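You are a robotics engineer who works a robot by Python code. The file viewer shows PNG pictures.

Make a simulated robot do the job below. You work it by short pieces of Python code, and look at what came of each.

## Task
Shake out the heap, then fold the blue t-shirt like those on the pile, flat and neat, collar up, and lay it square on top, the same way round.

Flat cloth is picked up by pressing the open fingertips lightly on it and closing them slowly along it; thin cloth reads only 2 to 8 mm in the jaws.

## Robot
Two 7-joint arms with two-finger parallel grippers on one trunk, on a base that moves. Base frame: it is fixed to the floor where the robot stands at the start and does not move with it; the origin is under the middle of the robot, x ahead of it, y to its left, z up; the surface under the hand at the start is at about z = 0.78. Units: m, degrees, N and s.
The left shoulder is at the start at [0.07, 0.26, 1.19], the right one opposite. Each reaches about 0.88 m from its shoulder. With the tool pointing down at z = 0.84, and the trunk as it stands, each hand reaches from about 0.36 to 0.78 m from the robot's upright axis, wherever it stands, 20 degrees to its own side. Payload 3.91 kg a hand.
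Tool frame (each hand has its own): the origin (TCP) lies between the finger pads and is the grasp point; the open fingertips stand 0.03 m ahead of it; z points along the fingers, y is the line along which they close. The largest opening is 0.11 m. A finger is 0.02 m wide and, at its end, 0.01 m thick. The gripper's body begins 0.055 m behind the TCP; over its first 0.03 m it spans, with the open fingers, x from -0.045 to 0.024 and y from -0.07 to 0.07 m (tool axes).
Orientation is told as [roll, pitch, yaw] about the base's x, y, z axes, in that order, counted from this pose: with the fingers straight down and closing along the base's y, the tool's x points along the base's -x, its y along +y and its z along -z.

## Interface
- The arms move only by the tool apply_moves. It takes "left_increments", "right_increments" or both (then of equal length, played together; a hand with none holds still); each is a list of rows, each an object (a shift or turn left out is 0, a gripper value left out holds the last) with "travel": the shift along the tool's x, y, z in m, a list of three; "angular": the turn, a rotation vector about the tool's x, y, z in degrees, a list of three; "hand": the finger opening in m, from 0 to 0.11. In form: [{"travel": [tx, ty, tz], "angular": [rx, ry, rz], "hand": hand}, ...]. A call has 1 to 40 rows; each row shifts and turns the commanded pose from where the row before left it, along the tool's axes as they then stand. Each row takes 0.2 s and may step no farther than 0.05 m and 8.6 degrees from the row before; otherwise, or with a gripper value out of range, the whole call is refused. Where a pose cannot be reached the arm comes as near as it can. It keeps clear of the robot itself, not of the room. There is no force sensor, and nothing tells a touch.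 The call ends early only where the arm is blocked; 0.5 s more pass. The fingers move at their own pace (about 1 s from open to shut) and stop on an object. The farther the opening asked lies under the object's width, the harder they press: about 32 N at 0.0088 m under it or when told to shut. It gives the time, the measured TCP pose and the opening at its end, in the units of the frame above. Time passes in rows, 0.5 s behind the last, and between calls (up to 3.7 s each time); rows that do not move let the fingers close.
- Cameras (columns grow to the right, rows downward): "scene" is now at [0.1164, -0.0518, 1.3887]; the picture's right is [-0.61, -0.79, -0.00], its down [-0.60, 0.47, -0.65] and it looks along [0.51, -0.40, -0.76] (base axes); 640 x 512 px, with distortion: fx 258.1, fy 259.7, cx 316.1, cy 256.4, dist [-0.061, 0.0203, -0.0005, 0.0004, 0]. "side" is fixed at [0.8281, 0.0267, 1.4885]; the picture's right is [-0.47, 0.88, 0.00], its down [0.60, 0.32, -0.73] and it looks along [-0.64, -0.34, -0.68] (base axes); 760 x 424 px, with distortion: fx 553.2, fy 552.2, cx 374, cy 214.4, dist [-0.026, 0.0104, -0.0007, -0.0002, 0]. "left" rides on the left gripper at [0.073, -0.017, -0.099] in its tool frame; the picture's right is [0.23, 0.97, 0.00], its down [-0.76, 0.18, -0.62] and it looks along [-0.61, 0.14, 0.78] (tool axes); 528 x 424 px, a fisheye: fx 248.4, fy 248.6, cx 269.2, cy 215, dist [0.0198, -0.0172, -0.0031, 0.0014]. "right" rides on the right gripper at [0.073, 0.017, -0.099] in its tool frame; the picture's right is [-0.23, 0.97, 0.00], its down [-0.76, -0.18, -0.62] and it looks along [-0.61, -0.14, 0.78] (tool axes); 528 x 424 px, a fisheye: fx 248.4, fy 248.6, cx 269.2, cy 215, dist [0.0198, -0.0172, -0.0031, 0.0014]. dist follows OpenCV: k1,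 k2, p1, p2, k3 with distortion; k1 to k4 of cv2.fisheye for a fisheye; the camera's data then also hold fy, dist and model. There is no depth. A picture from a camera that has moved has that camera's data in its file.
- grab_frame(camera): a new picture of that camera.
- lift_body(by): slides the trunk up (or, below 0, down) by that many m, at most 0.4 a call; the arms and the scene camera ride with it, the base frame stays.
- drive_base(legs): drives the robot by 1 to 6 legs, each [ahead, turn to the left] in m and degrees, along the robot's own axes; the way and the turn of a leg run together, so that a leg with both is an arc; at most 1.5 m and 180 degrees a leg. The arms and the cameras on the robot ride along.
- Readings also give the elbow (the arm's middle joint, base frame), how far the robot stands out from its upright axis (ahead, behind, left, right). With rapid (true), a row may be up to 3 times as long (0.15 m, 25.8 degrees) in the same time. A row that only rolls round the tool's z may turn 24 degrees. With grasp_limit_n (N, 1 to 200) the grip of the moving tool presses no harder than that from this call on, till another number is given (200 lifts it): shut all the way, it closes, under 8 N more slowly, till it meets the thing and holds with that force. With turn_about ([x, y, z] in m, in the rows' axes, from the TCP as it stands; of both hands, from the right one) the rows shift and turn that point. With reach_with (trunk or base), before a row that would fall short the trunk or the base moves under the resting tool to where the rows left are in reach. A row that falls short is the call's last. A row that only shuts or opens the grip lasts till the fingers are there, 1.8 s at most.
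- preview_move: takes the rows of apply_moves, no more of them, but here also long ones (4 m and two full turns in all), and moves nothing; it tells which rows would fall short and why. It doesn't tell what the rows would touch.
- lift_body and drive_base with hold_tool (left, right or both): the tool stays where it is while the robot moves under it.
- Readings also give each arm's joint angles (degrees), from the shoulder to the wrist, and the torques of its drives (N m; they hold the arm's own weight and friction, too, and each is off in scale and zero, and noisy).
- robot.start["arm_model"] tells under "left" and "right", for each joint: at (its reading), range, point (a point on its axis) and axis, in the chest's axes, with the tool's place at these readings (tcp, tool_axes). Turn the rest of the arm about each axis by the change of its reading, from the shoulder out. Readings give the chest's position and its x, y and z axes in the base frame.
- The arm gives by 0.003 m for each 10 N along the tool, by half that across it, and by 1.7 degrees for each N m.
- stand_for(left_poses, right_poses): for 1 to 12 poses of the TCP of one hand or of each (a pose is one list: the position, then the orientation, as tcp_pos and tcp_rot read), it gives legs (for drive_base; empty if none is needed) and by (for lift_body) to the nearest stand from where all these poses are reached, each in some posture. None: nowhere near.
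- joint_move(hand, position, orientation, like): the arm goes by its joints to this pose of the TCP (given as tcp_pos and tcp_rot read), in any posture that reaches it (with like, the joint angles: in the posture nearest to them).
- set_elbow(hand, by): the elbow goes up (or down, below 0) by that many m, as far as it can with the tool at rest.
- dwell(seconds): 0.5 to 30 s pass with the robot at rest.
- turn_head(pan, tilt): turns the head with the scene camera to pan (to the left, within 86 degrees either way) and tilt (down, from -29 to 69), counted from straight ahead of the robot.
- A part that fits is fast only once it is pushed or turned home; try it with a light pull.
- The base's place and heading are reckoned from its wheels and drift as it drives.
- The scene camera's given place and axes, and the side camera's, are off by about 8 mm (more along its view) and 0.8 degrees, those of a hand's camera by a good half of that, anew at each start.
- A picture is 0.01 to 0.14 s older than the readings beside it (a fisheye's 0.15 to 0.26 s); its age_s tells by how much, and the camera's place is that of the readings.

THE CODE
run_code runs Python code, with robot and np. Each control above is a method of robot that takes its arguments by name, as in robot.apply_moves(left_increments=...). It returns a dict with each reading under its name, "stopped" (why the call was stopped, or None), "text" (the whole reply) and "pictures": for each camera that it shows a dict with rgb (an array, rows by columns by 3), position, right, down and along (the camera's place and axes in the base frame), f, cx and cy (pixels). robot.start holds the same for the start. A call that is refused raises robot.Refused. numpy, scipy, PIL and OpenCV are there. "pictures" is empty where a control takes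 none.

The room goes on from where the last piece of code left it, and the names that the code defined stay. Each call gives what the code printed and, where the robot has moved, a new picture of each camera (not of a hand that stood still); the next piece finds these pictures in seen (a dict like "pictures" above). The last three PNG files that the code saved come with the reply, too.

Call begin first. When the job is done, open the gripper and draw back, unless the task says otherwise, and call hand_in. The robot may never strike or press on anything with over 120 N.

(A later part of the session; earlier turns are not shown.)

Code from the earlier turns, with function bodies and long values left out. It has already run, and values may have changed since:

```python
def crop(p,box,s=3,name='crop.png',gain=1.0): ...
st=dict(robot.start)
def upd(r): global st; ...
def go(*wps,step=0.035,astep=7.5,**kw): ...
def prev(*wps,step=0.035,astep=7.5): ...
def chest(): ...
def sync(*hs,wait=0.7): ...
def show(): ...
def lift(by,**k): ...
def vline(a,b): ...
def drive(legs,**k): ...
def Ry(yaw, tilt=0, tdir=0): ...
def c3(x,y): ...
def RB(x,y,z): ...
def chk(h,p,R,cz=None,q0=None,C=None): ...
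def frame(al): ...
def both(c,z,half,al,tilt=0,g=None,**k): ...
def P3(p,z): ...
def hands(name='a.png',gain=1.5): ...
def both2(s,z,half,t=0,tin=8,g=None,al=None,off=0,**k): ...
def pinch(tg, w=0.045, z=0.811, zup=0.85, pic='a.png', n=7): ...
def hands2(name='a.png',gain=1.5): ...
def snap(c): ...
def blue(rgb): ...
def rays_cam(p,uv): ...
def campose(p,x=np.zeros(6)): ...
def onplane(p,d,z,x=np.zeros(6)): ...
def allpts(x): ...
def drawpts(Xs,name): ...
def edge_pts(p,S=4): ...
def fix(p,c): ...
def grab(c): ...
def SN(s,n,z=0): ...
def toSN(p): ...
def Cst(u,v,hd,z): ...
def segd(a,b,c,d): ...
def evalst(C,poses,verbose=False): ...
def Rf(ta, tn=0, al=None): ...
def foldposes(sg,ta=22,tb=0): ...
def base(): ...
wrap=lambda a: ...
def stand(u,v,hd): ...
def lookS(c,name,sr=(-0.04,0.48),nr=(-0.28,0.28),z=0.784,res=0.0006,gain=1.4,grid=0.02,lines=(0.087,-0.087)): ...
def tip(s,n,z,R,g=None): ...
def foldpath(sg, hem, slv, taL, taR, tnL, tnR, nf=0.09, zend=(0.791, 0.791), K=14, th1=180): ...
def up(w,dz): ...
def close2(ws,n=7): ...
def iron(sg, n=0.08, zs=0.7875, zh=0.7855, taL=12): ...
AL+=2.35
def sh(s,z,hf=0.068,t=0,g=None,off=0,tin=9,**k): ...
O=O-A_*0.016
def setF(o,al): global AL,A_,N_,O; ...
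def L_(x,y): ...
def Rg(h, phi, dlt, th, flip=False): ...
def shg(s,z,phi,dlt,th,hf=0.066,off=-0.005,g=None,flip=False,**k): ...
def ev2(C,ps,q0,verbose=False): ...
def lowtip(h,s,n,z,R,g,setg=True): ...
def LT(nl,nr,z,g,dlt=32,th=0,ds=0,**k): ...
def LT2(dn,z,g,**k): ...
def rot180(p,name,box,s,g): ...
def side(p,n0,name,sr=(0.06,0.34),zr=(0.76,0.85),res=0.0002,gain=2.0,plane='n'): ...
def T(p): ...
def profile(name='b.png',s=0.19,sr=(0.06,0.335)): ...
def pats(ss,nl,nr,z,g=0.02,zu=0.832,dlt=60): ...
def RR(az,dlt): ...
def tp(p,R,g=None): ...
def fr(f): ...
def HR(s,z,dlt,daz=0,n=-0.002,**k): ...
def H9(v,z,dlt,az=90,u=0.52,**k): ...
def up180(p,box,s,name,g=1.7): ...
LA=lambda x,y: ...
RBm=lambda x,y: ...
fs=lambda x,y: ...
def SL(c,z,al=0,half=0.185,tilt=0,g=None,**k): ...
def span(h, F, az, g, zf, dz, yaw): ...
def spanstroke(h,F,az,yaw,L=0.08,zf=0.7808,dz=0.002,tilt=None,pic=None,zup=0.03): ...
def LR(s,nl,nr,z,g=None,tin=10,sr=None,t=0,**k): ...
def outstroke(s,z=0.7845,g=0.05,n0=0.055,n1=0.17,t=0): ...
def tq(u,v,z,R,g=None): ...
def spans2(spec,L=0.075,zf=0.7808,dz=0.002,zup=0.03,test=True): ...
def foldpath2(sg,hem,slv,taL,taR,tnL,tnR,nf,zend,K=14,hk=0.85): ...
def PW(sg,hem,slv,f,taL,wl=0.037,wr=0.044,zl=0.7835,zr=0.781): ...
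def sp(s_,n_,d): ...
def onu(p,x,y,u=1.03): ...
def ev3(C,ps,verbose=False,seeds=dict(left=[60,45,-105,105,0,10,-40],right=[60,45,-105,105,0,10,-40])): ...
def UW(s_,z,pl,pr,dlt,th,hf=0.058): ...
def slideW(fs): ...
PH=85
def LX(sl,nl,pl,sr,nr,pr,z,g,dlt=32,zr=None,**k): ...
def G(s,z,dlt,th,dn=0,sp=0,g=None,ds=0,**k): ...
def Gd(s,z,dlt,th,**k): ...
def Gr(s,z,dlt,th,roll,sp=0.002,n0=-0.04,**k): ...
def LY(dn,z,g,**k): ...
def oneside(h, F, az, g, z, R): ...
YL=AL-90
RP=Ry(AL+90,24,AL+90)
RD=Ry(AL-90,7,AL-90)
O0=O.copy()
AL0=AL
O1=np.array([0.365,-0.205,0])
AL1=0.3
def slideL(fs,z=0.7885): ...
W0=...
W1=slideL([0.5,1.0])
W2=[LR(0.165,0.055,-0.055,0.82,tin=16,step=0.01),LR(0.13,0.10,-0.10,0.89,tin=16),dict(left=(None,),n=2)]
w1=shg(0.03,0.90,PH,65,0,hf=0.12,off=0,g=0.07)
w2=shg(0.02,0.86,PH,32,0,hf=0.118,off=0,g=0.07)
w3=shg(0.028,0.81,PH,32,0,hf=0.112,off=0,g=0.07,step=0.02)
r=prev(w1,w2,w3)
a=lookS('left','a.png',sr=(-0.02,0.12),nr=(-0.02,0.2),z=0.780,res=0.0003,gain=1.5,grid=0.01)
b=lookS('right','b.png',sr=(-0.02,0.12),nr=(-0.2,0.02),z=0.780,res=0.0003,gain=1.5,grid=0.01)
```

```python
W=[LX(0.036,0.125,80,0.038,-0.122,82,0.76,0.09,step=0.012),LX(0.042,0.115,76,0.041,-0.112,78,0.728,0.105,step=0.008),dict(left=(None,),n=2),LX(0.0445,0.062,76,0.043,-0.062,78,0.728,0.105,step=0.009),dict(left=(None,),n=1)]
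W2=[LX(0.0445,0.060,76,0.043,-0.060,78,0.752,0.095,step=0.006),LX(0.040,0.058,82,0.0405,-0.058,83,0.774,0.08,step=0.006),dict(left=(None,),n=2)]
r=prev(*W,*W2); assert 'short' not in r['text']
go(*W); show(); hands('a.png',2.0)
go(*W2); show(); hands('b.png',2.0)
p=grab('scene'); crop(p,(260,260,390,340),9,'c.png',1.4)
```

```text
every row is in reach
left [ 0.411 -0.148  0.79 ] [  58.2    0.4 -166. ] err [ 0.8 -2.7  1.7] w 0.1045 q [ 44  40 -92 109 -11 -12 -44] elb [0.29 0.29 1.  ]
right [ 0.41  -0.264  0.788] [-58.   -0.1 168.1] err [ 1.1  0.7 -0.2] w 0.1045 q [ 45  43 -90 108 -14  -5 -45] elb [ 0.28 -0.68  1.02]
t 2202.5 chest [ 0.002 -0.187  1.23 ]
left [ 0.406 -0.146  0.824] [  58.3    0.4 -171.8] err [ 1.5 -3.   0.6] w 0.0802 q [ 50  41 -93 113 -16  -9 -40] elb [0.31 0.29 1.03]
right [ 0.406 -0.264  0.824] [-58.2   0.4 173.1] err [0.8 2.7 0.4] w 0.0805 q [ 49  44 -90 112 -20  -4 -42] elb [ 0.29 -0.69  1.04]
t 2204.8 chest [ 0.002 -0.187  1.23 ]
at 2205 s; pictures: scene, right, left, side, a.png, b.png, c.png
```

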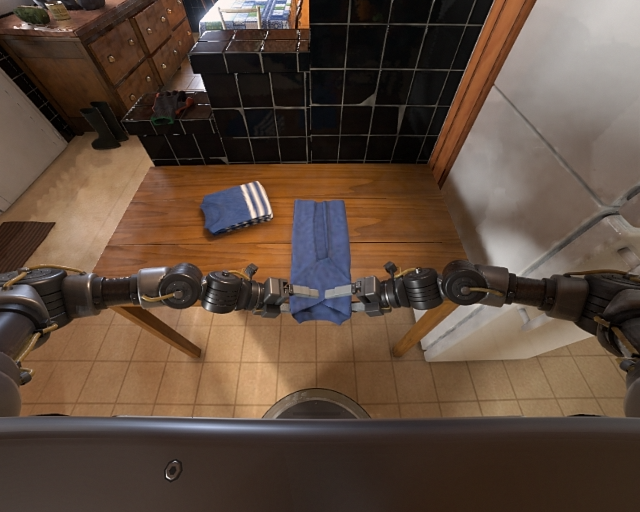

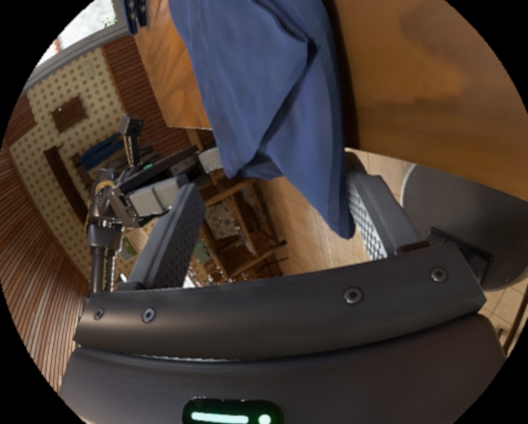

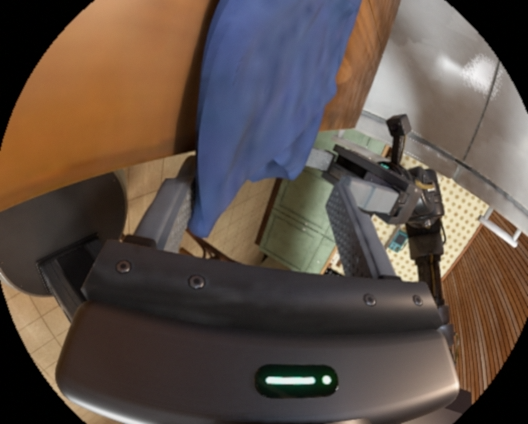

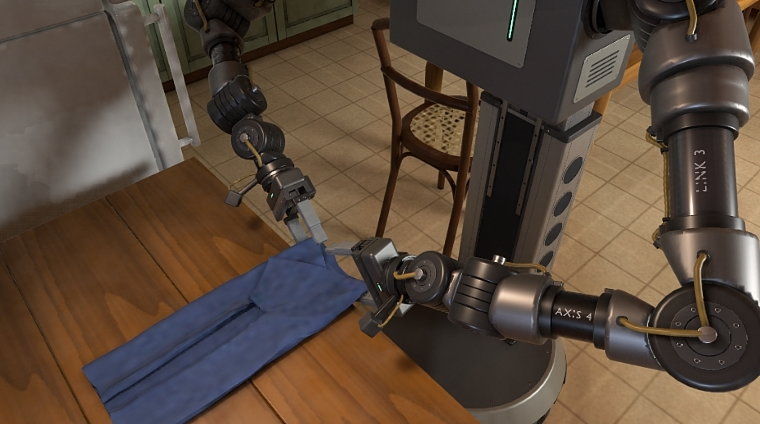

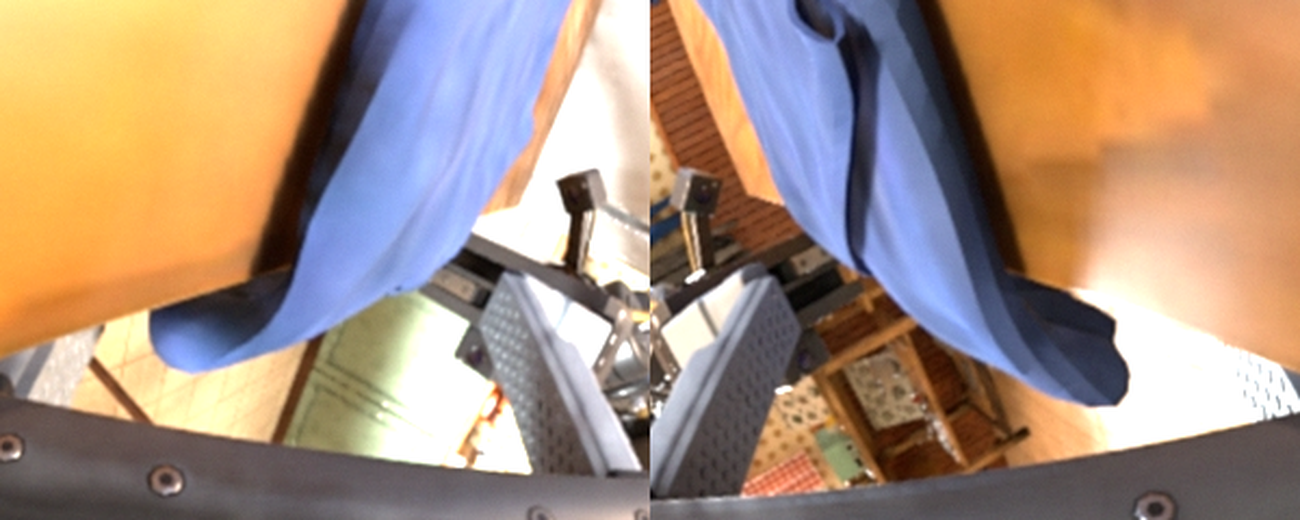

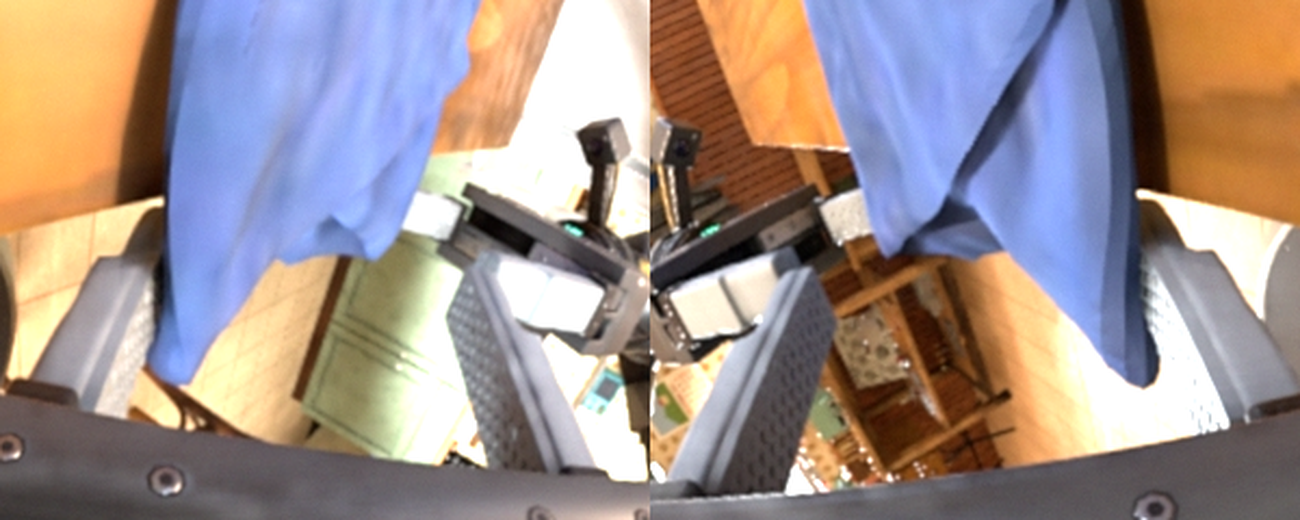

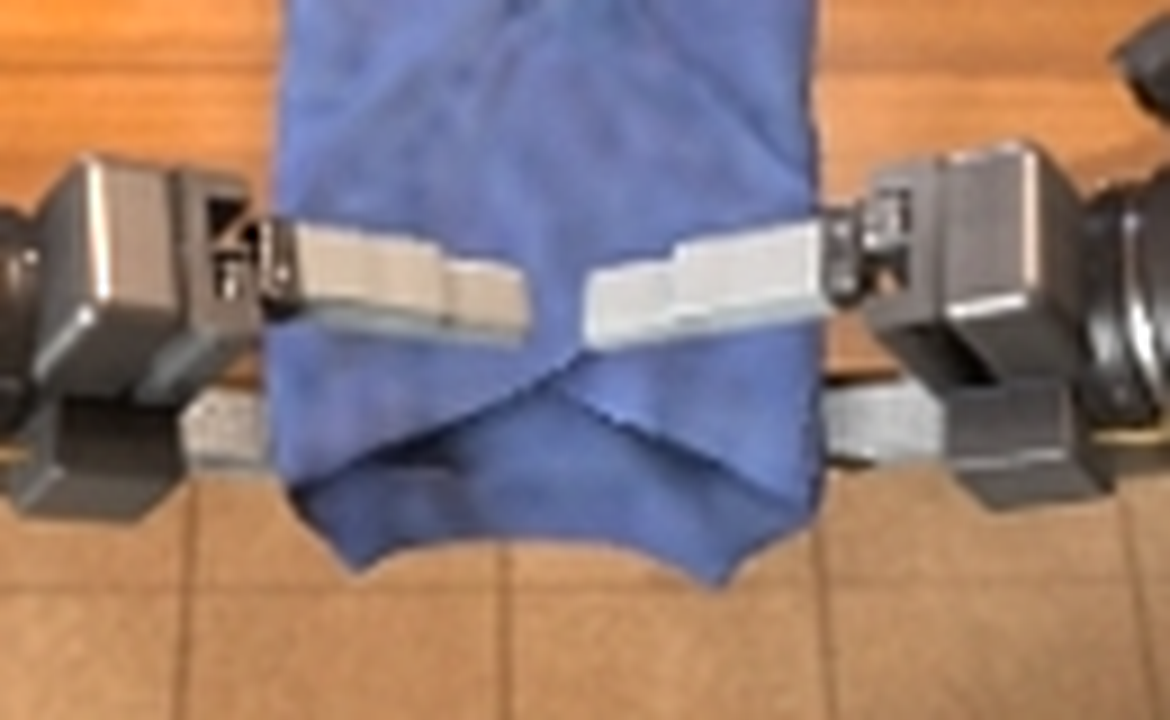

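```python
W=[LX(0.039,0.057,85,0.0395,-0.057,85,0.776,g) for g in (0.07,0.06,0.05,0.04,0.032,0.024,0.016,0.008)]
go(*W,dict(left=(None,None,0.0),right=(None,None,0.0),n=3)); show()
def G2(s,z,dlt,th,hf=0.055,dn=0.0,g=None,ds=0,**k):
    return dict(left=tip(s+ds,dn+hf,z,Rg('left',PH,dlt,th),g),right=tip(s-ds,dn-hf,z,Rg('right',PH,dlt,th),g),**k)
W=[G2(0.039,0.787,27,0,hf=0.056),G2(-0.004,0.787,24,0,hf=0.0565,ds=-0.001)]
r=prev(*W); assert 'short' not in r['text']
go(*W,dict(left=(None,),n=2),step=0.006); show()
p=grab('scene'); crop(p,(250,260,390,350),8.5,'c.png',1.4); hands('b.png',2.0)
c=lookS('scene','a.png',sr=(-0.08,0.42),nr=(-0.16,0.16),res=0.0005,z=0.79)
```

```text
off left [ 0.001 -0.005  0.002] 0.9
  off right [-0.001  0.007  0.003] 0.9
left [ 0.402 -0.129  0.798] [  58.4    0.7 -175. ] err [ 0.6 -4.6  2.3] w 0.0044 q [ 49  42 -94 108 -16  -2 -45] elb [0.3  0.3  1.03]
right [ 0.402 -0.278  0.798] [-58.6   0.6 175.4] err [-1.   6.9  2.7] w 0.0041 q [ 49  45 -93 107 -18   2 -47] elb [ 0.28 -0.69  1.04]
t 2207.8 chest [ 0.001 -0.187  1.229]
every row is in reach
  off right [-0.001  0.005  0.   ] 0.3
left [ 0.359 -0.124  0.801] [  66.1    0.3 -174.7] err [ 2.  -2.4  2.1] w 0.0042 q [ 41  46 -93 112  -8   2 -52] elb [0.27 0.32 1.01]
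right [ 0.359 -0.284  0.799] [-65.7   0.1 175.4] err [-1.   5.1  0.3] w 0.0042 q [ 42  48 -92 110 -11   7 -52] elb [ 0.25 -0.71  1.02]
t 2210.1 chest [ 0.003 -0.187  1.228]
at 2210 s; pictures: scene, right, left, side, c.png, b.png, a.png
```

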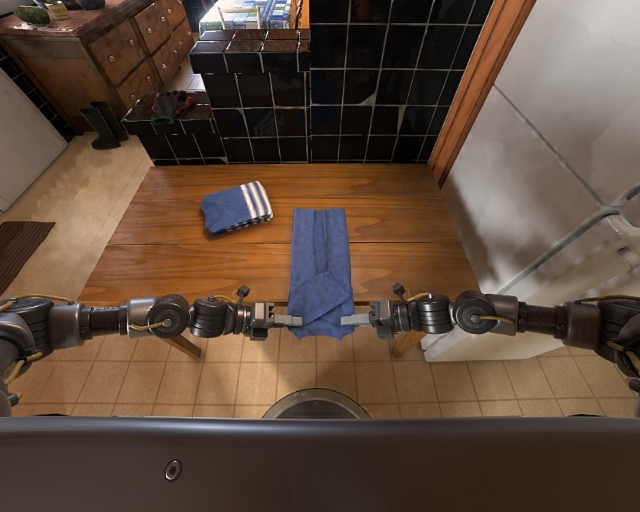

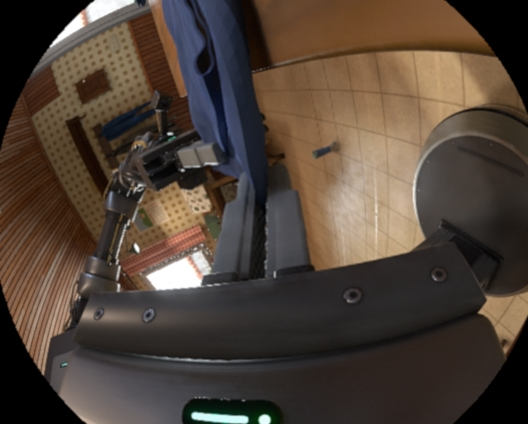

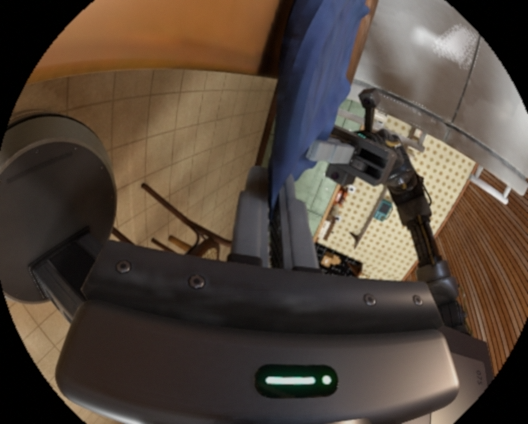

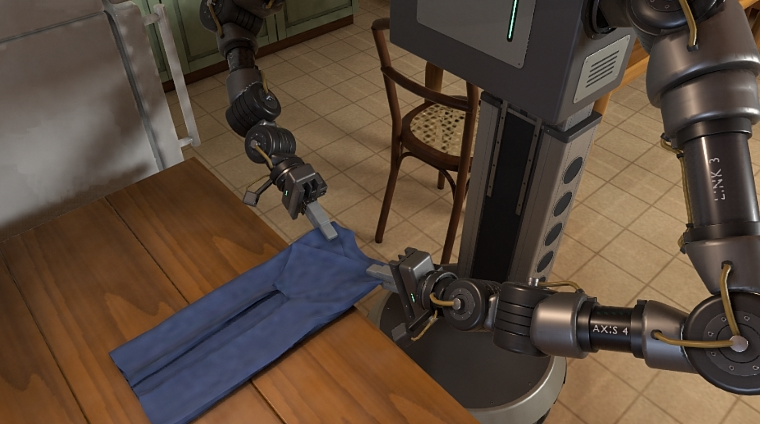

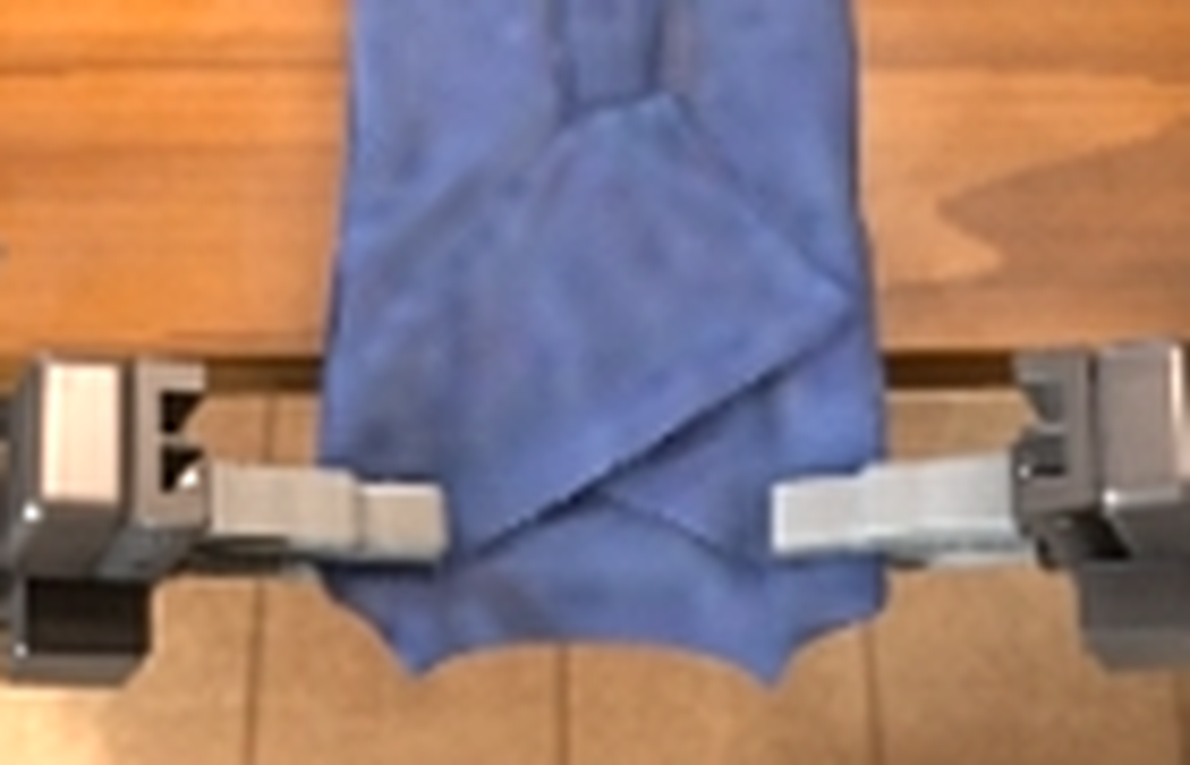

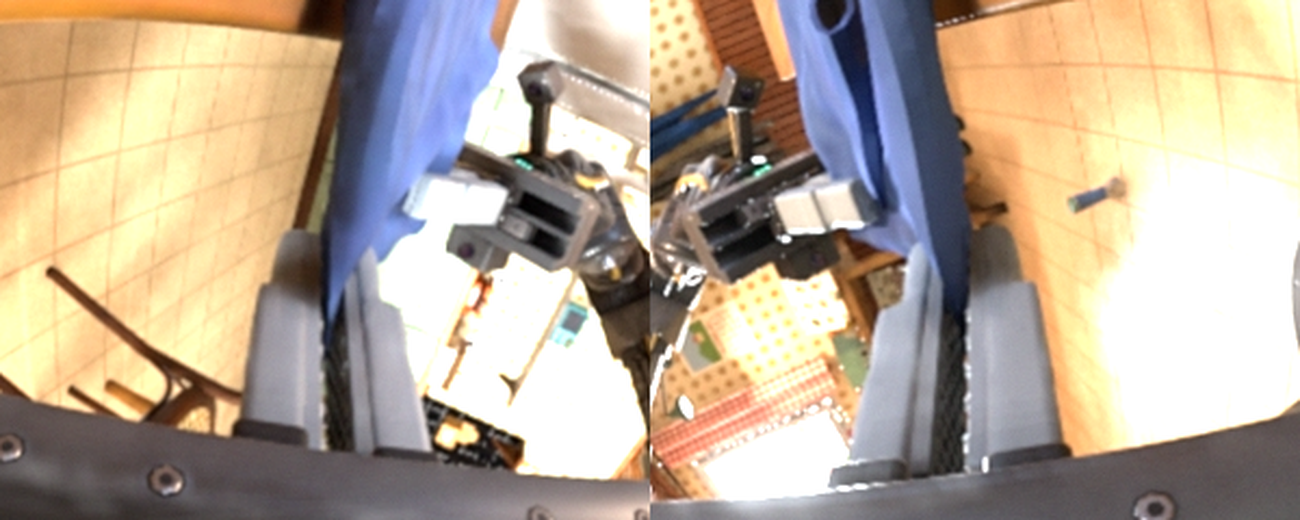

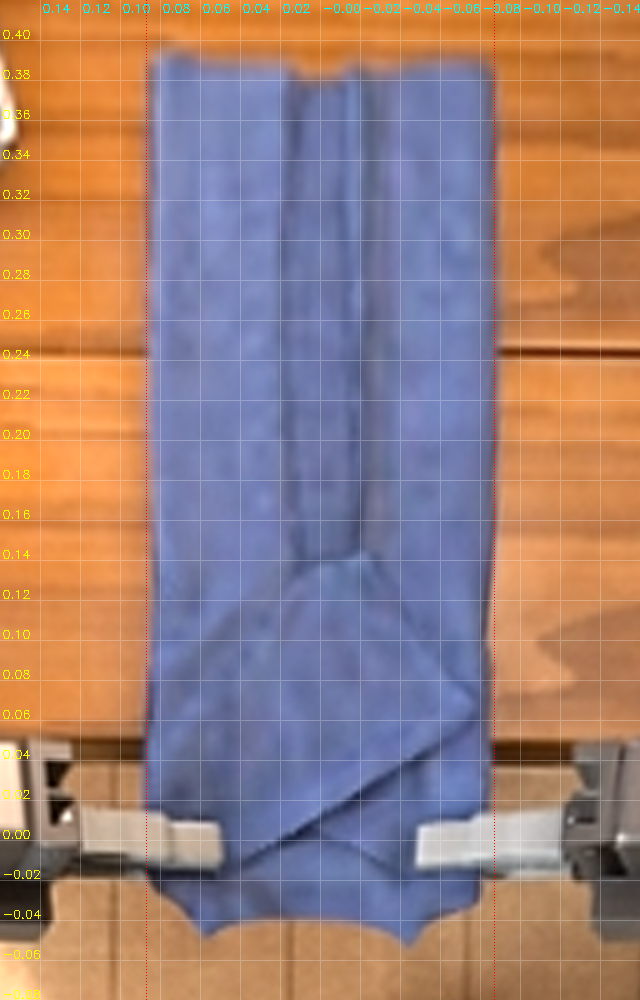

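```python
def LW(h,s,n,z,g,dlt=26,ph=85): return lowtip(h,s,n,z,Rg(h,ph,dlt,0),g)
W=[dict(right=LW('right',-0.003,-0.056,0.784,0.012,24)),dict(right=LW('right',-0.003,-0.056,0.783,0.024,24)),dict(right=LW('right',-0.003,-0.056,0.781,0.05,24),n=2),
   dict(right=LW('right',0.010,-0.062,0.765,0.075),step=0.008),dict(right=LW('right',0.040,-0.064,0.75,0.085,26,80),step=0.008),dict(right=LW('right',0.042,-0.062,0.735,0.085,26,80),step=0.008),
   dict(right=LW('right',0.043,-0.028,0.735,0.085,26,80),step=0.007),dict(right=(None,),n=1)]
W2=[dict(right=LW('right',0.041,-0.028,0.775,0.07,24,84),step=0.006),dict(right=(None,),n=2)]
r=prev(*W,*W2); assert 'short' not in r['text']
go(*W); show(); crop(grab('right'),(120,20,420,260),3.8,'a.png',2.2)
go(*W2); show(); crop(grab('right'),(120,20,420,260),3.8,'b.png',2.2)
p=grab('scene'); crop(p,(250,260,390,350),8.5,'c.png',1.4)
```

```text
every row is in reach
left [ 0.359 -0.123  0.801] [  66.     0.3 -174.7] err [ 2.4 -2.1  2.2] w 0.0042 q [ 41  46 -93 112  -8   2 -52] elb [0.26 0.32 1.01]
right [ 0.408 -0.238  0.787] [-64.2   0.  170.4] err [1.5 2.6 0.8] w 0.0846 q [ 43  40 -90 104 -11   1 -48] elb [ 0.28 -0.67  1.  ]
t 2213.9 chest [ 0.003 -0.187  1.228]
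left [ 0.359 -0.123  0.801] [  66.     0.3 -174.7] err [ 2.2 -2.2  2.1] w 0.0042 q [ 41  46 -93 112  -8   2 -52] elb [0.26 0.32 1.01]
right [ 0.405 -0.241  0.821] [-66.3   0.1 174.1] err [0.3 4.5 1.7] w 0.07 q [ 46  42 -90 107 -14   4 -46] elb [ 0.29 -0.68  1.02]
t 2215.9 chest [ 0.003 -0.187  1.228]
at 2216 s; pictures: scene, right, side, a.png, b.png, c.png
```

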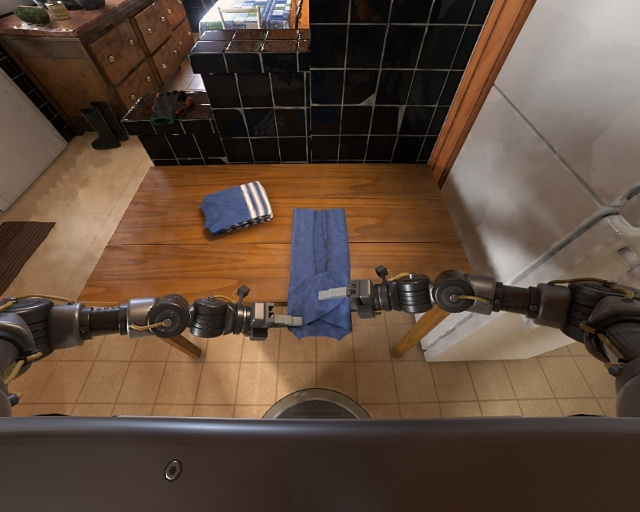

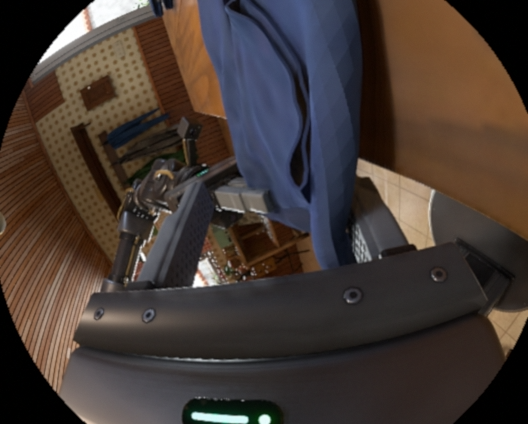

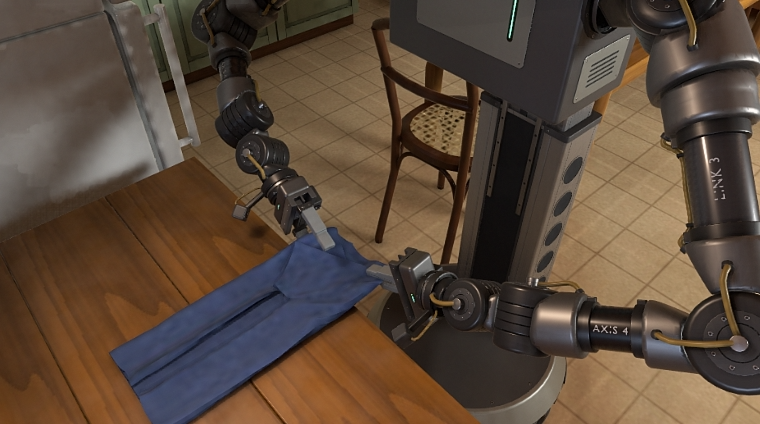

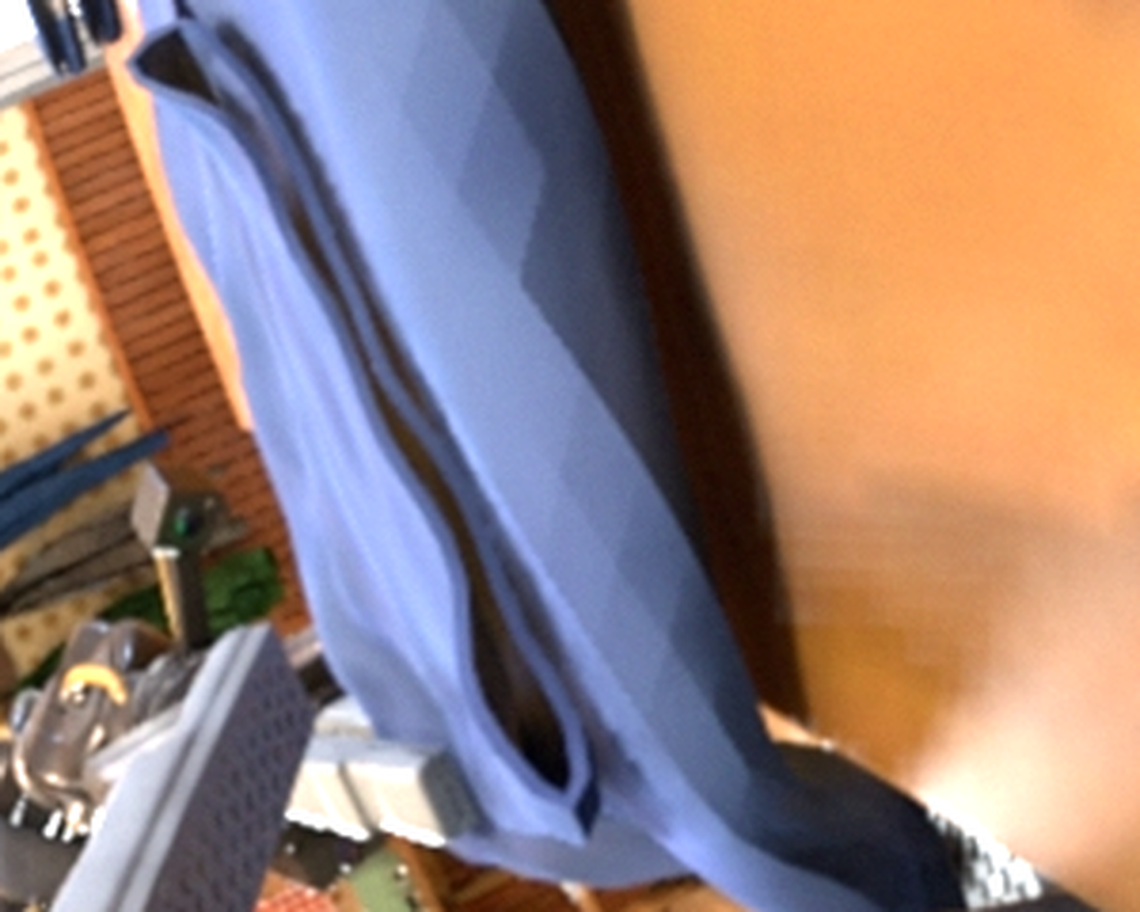

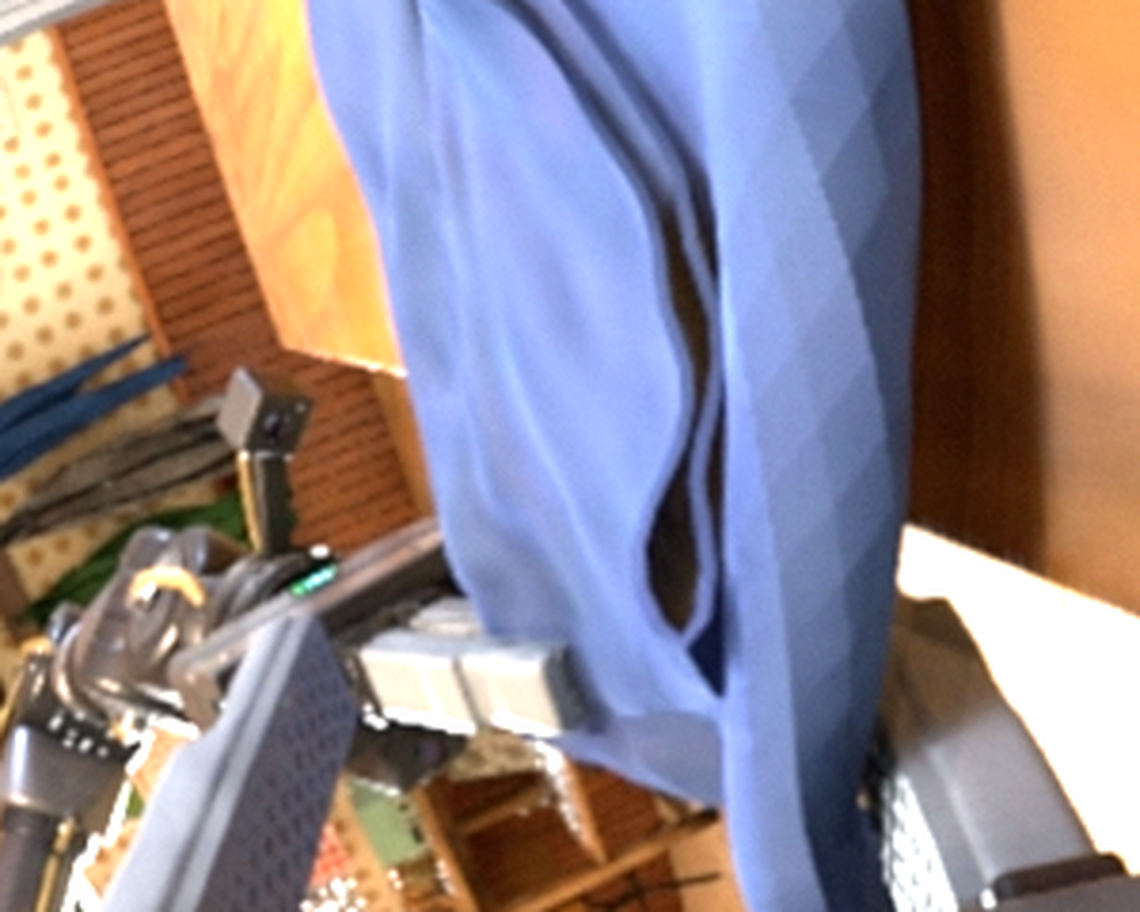

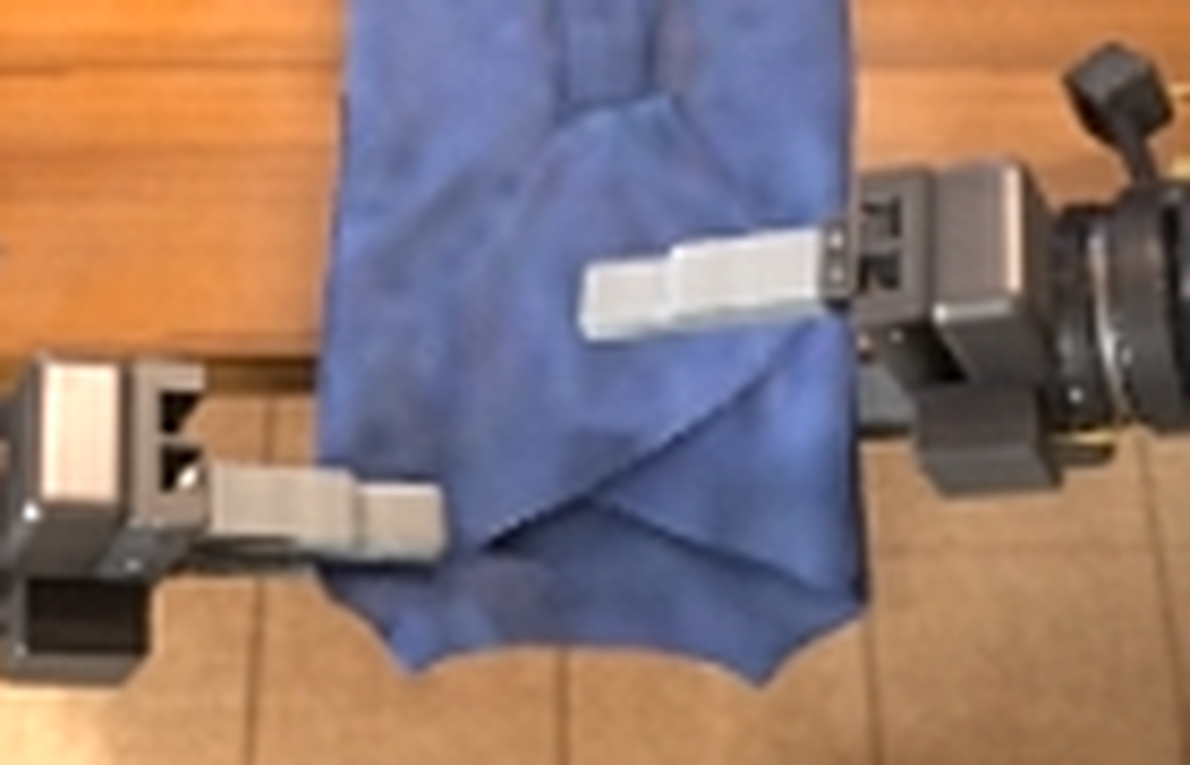

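```python
W=[dict(right=LW('right',0.041,-0.030,0.777,g,23,85)) for g in (0.06,0.05,0.04,0.032,0.025,0.018,0.012,0.008)]
go(*W,dict(right=(None,),n=2),dict(right=(None,None,0.0),n=3)); show()
p=grab('scene'); crop(p,(250,260,390,350),8.5,'a.png',1.4)
W=[dict(left=LW('left',-0.005,0.0575,0.784,0.012,24)),dict(left=LW('left',-0.005,0.0575,0.783,0.024,24)),dict(left=LW('left',-0.005,0.0575,0.781,0.05,24),n=2),
   dict(left=LW('left',0.008,0.064,0.765,0.075),step=0.008),dict(left=LW('left',0.038,0.066,0.75,0.085,26,80),step=0.008),dict(left=LW('left',0.040,0.064,0.735,0.085,26,80),step=0.008),
   dict(left=LW('left',0.041,0.034,0.735,0.085,26,80),step=0.007),dict(left=(None,),n=1)]
W2=[dict(left=LW('left',0.040,0.033,0.775,0.07,24,84),step=0.006),dict(left=(None,),n=2)]
r=prev(*W,*W2); assert 'short' not in r['text']
go(*W); show(); go(*W2); show(); crop(grab('left'),(120,20,420,260),3.8,'b.png',2.0)
p=grab('scene'); crop(p,(250,260,390,350),8.5,'c.png',1.4)
```

```text
off right [0.    0.012 0.013] 3.3
left [ 0.359 -0.121  0.8  ] [  66.2    0.3 -174.7] err [1.5 0.1 0.9] w 0.0042 q [ 41  46 -93 112  -8   2 -52] elb [0.27 0.32 1.01]
right [ 0.404 -0.249  0.805] [-64.7   2.4 175.4] err [ 0.2 12.  12.8] w 0.0051 q [ 46  42 -90 105 -14   5 -50] elb [ 0.28 -0.68  1.02]
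t 2218.8 chest [ 0.001 -0.185  1.23 ]
every row is in reach
left [ 0.405 -0.167  0.789] [  64.5    0.3 -170. ] err [ 1.1 -4.2  2.4] w 0.0854 q [ 43  37 -92 104  -8  -3 -47] elb [0.29 0.27 0.99]
right [ 0.404 -0.249  0.805] [-64.9   2.3 175.5] err [ 0.1 11.9 12.8] w 0.0051 q [ 46  42 -90 105 -14   5 -50] elb [ 0.29 -0.68  1.02]
t 2223.3 chest [ 0.001 -0.185  1.229]
left [ 0.404 -0.162  0.82 ] [  66.1    0.5 -173.6] err [ 0.6 -3.6  1.1] w 0.0702 q [ 46  39 -91 108 -11  -1 -46] elb [0.3  0.29 1.01]
right [ 0.404 -0.249  0.805] [-64.9   2.3 175.5] err [ 0.1 11.9 12.8] w 0.0051 q [ 46  42 -90 105 -14   5 -50] elb [ 0.29 -0.68  1.02]
t 2225.0 chest [ 0.001 -0.185  1.229]
at 2225 s; pictures: scene, right, left, side, a.png, b.png, c.png
```

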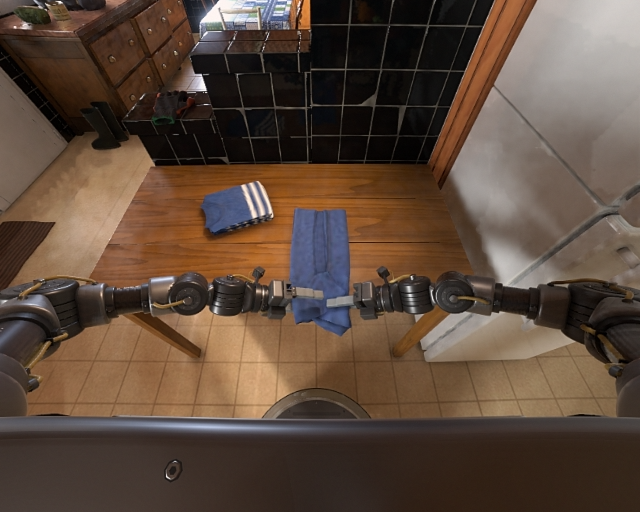

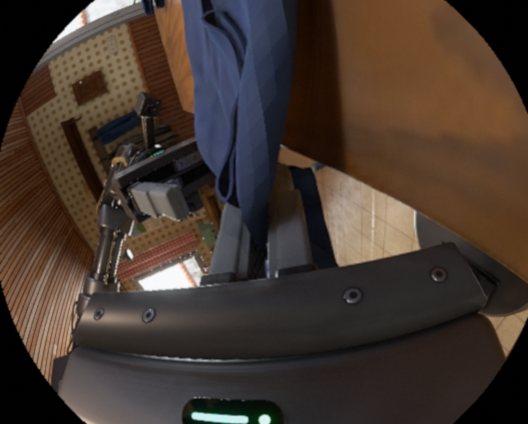

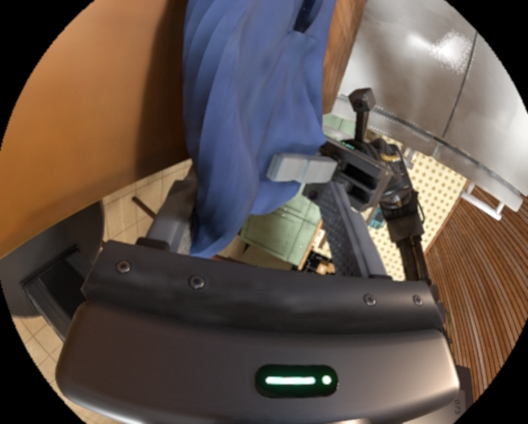

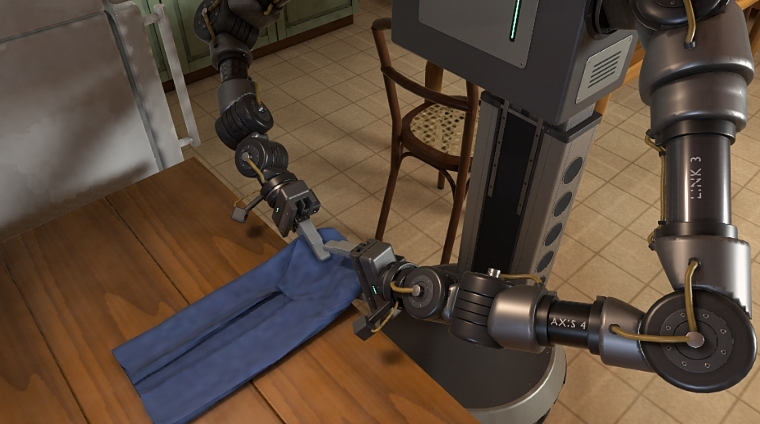

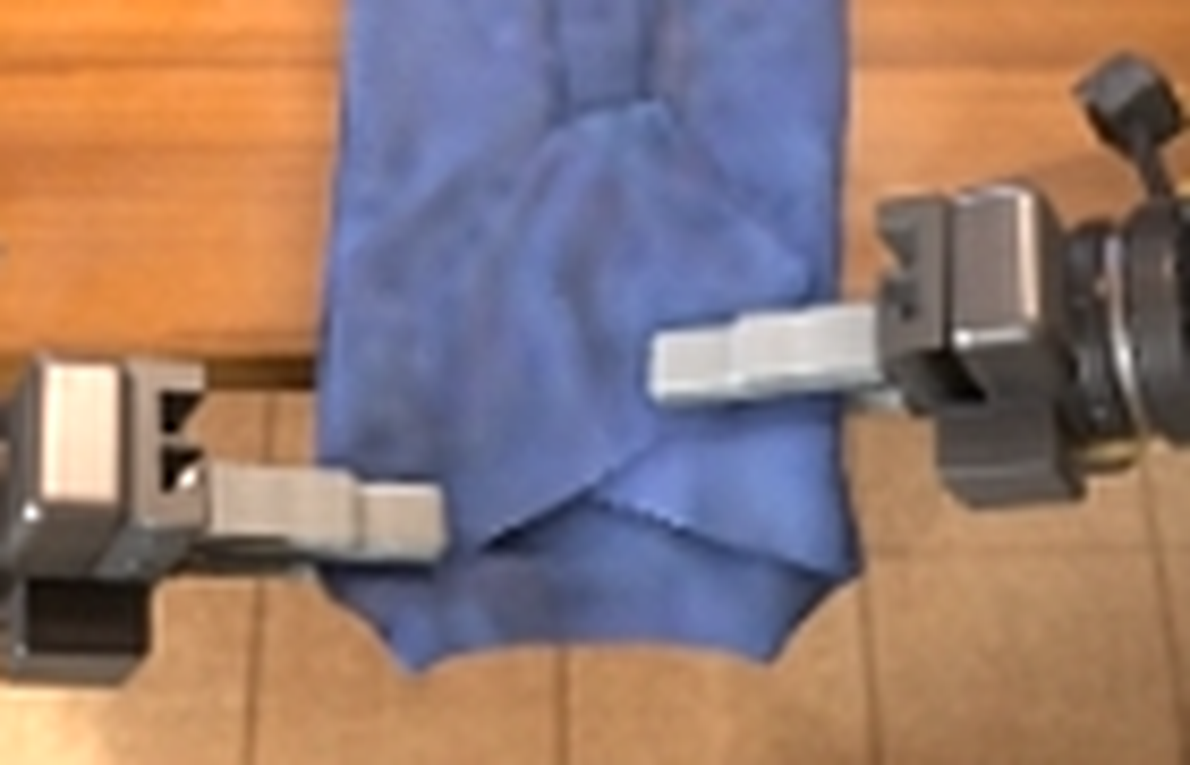

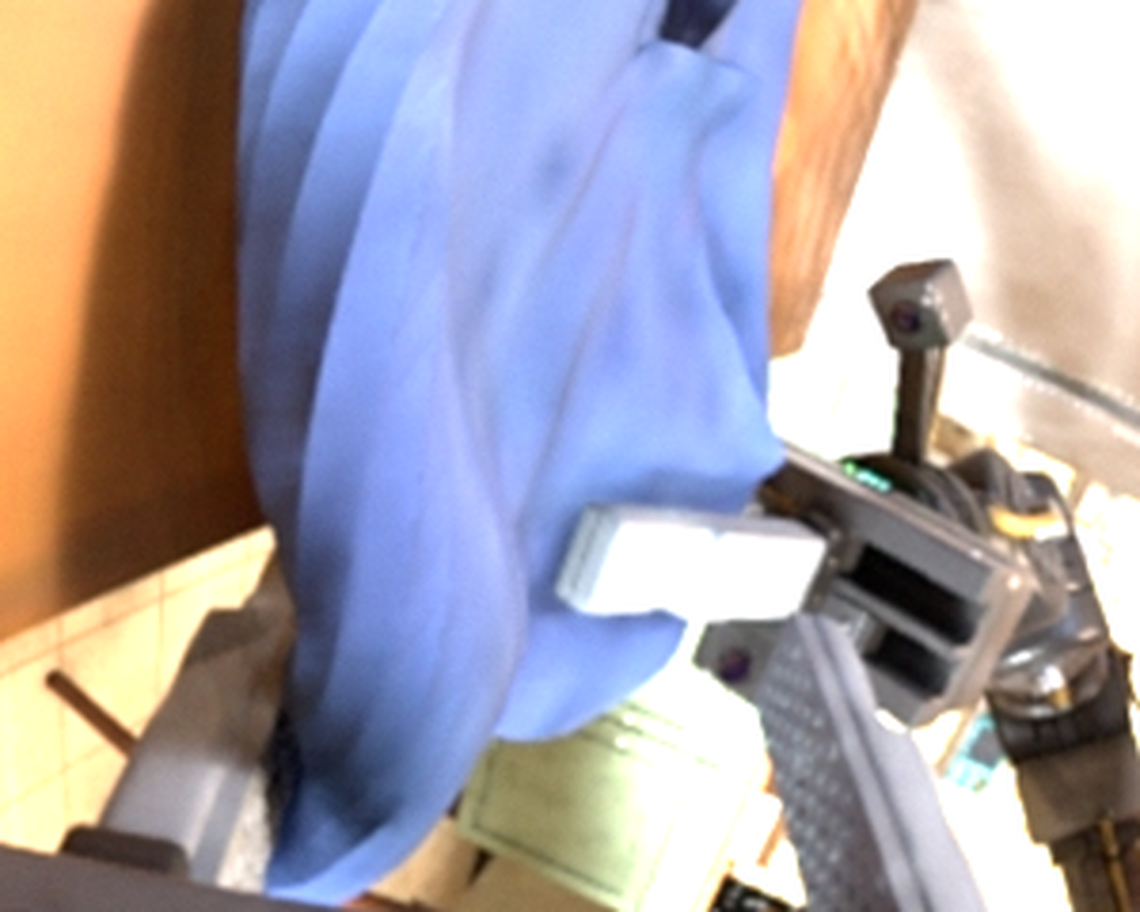

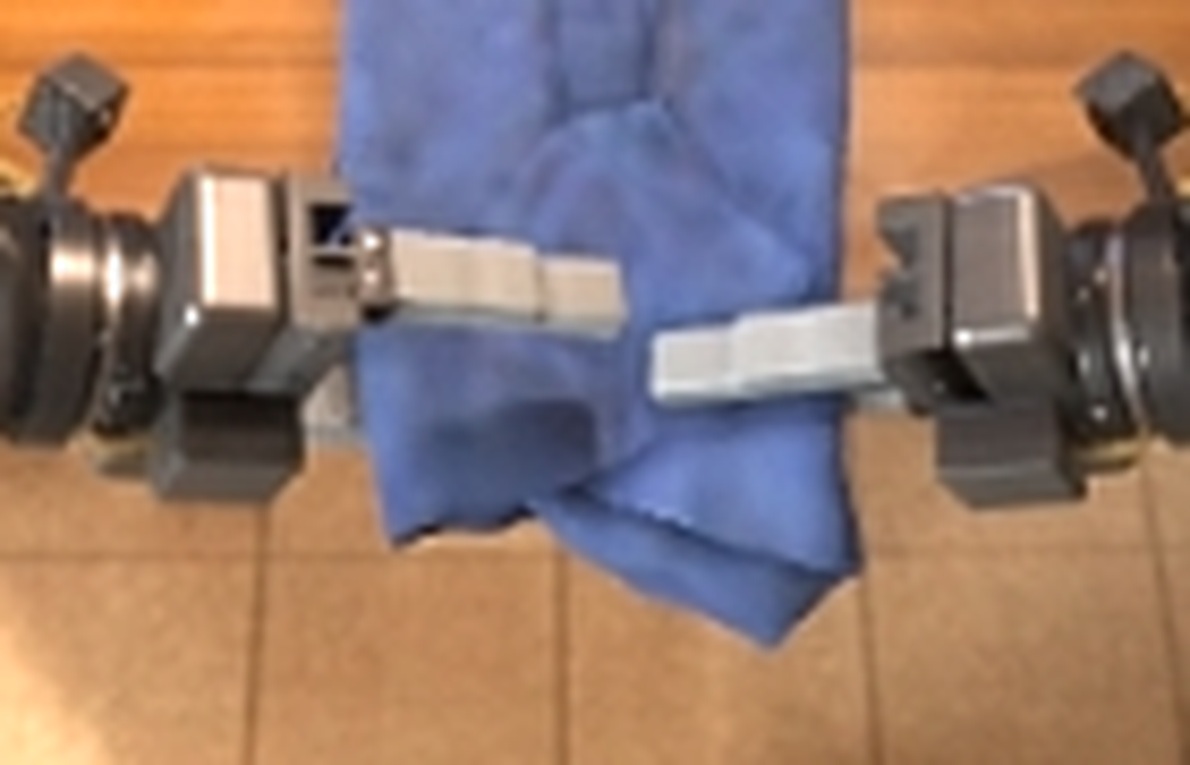

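```python
print({k:v for k,v in st.items() if 'torque' in k or 'elbow' in k})
p=grab('side'); crop(p,(200,140,340,270),8,'a.png',1.6)
b=grab('right'); print(b['position'],toSN(b['position'])); a=grab('left'); print(a['position'])
crop(a,(300,60,460,240),6,'b.png',1.8)
```

```text
{'left_joint torques': [17.58, 2.83, 5.07, 3.62, 1.96, 0.99, 0.05], 'left_elbow': [0.3812, 0.1619, 1.0106], 'right_joint torques': [5.13, 14.31, -4.04, -5.15, -4.65, -3.45, 0.64], 'right_elbow': [0.0289, -0.7394, 1.0192]}
[ 0.467 -0.341  0.832] [ 0.101 -0.137]
[ 0.47  -0.055  0.843]
at 2225 s; pictures: a.png, b.png
```

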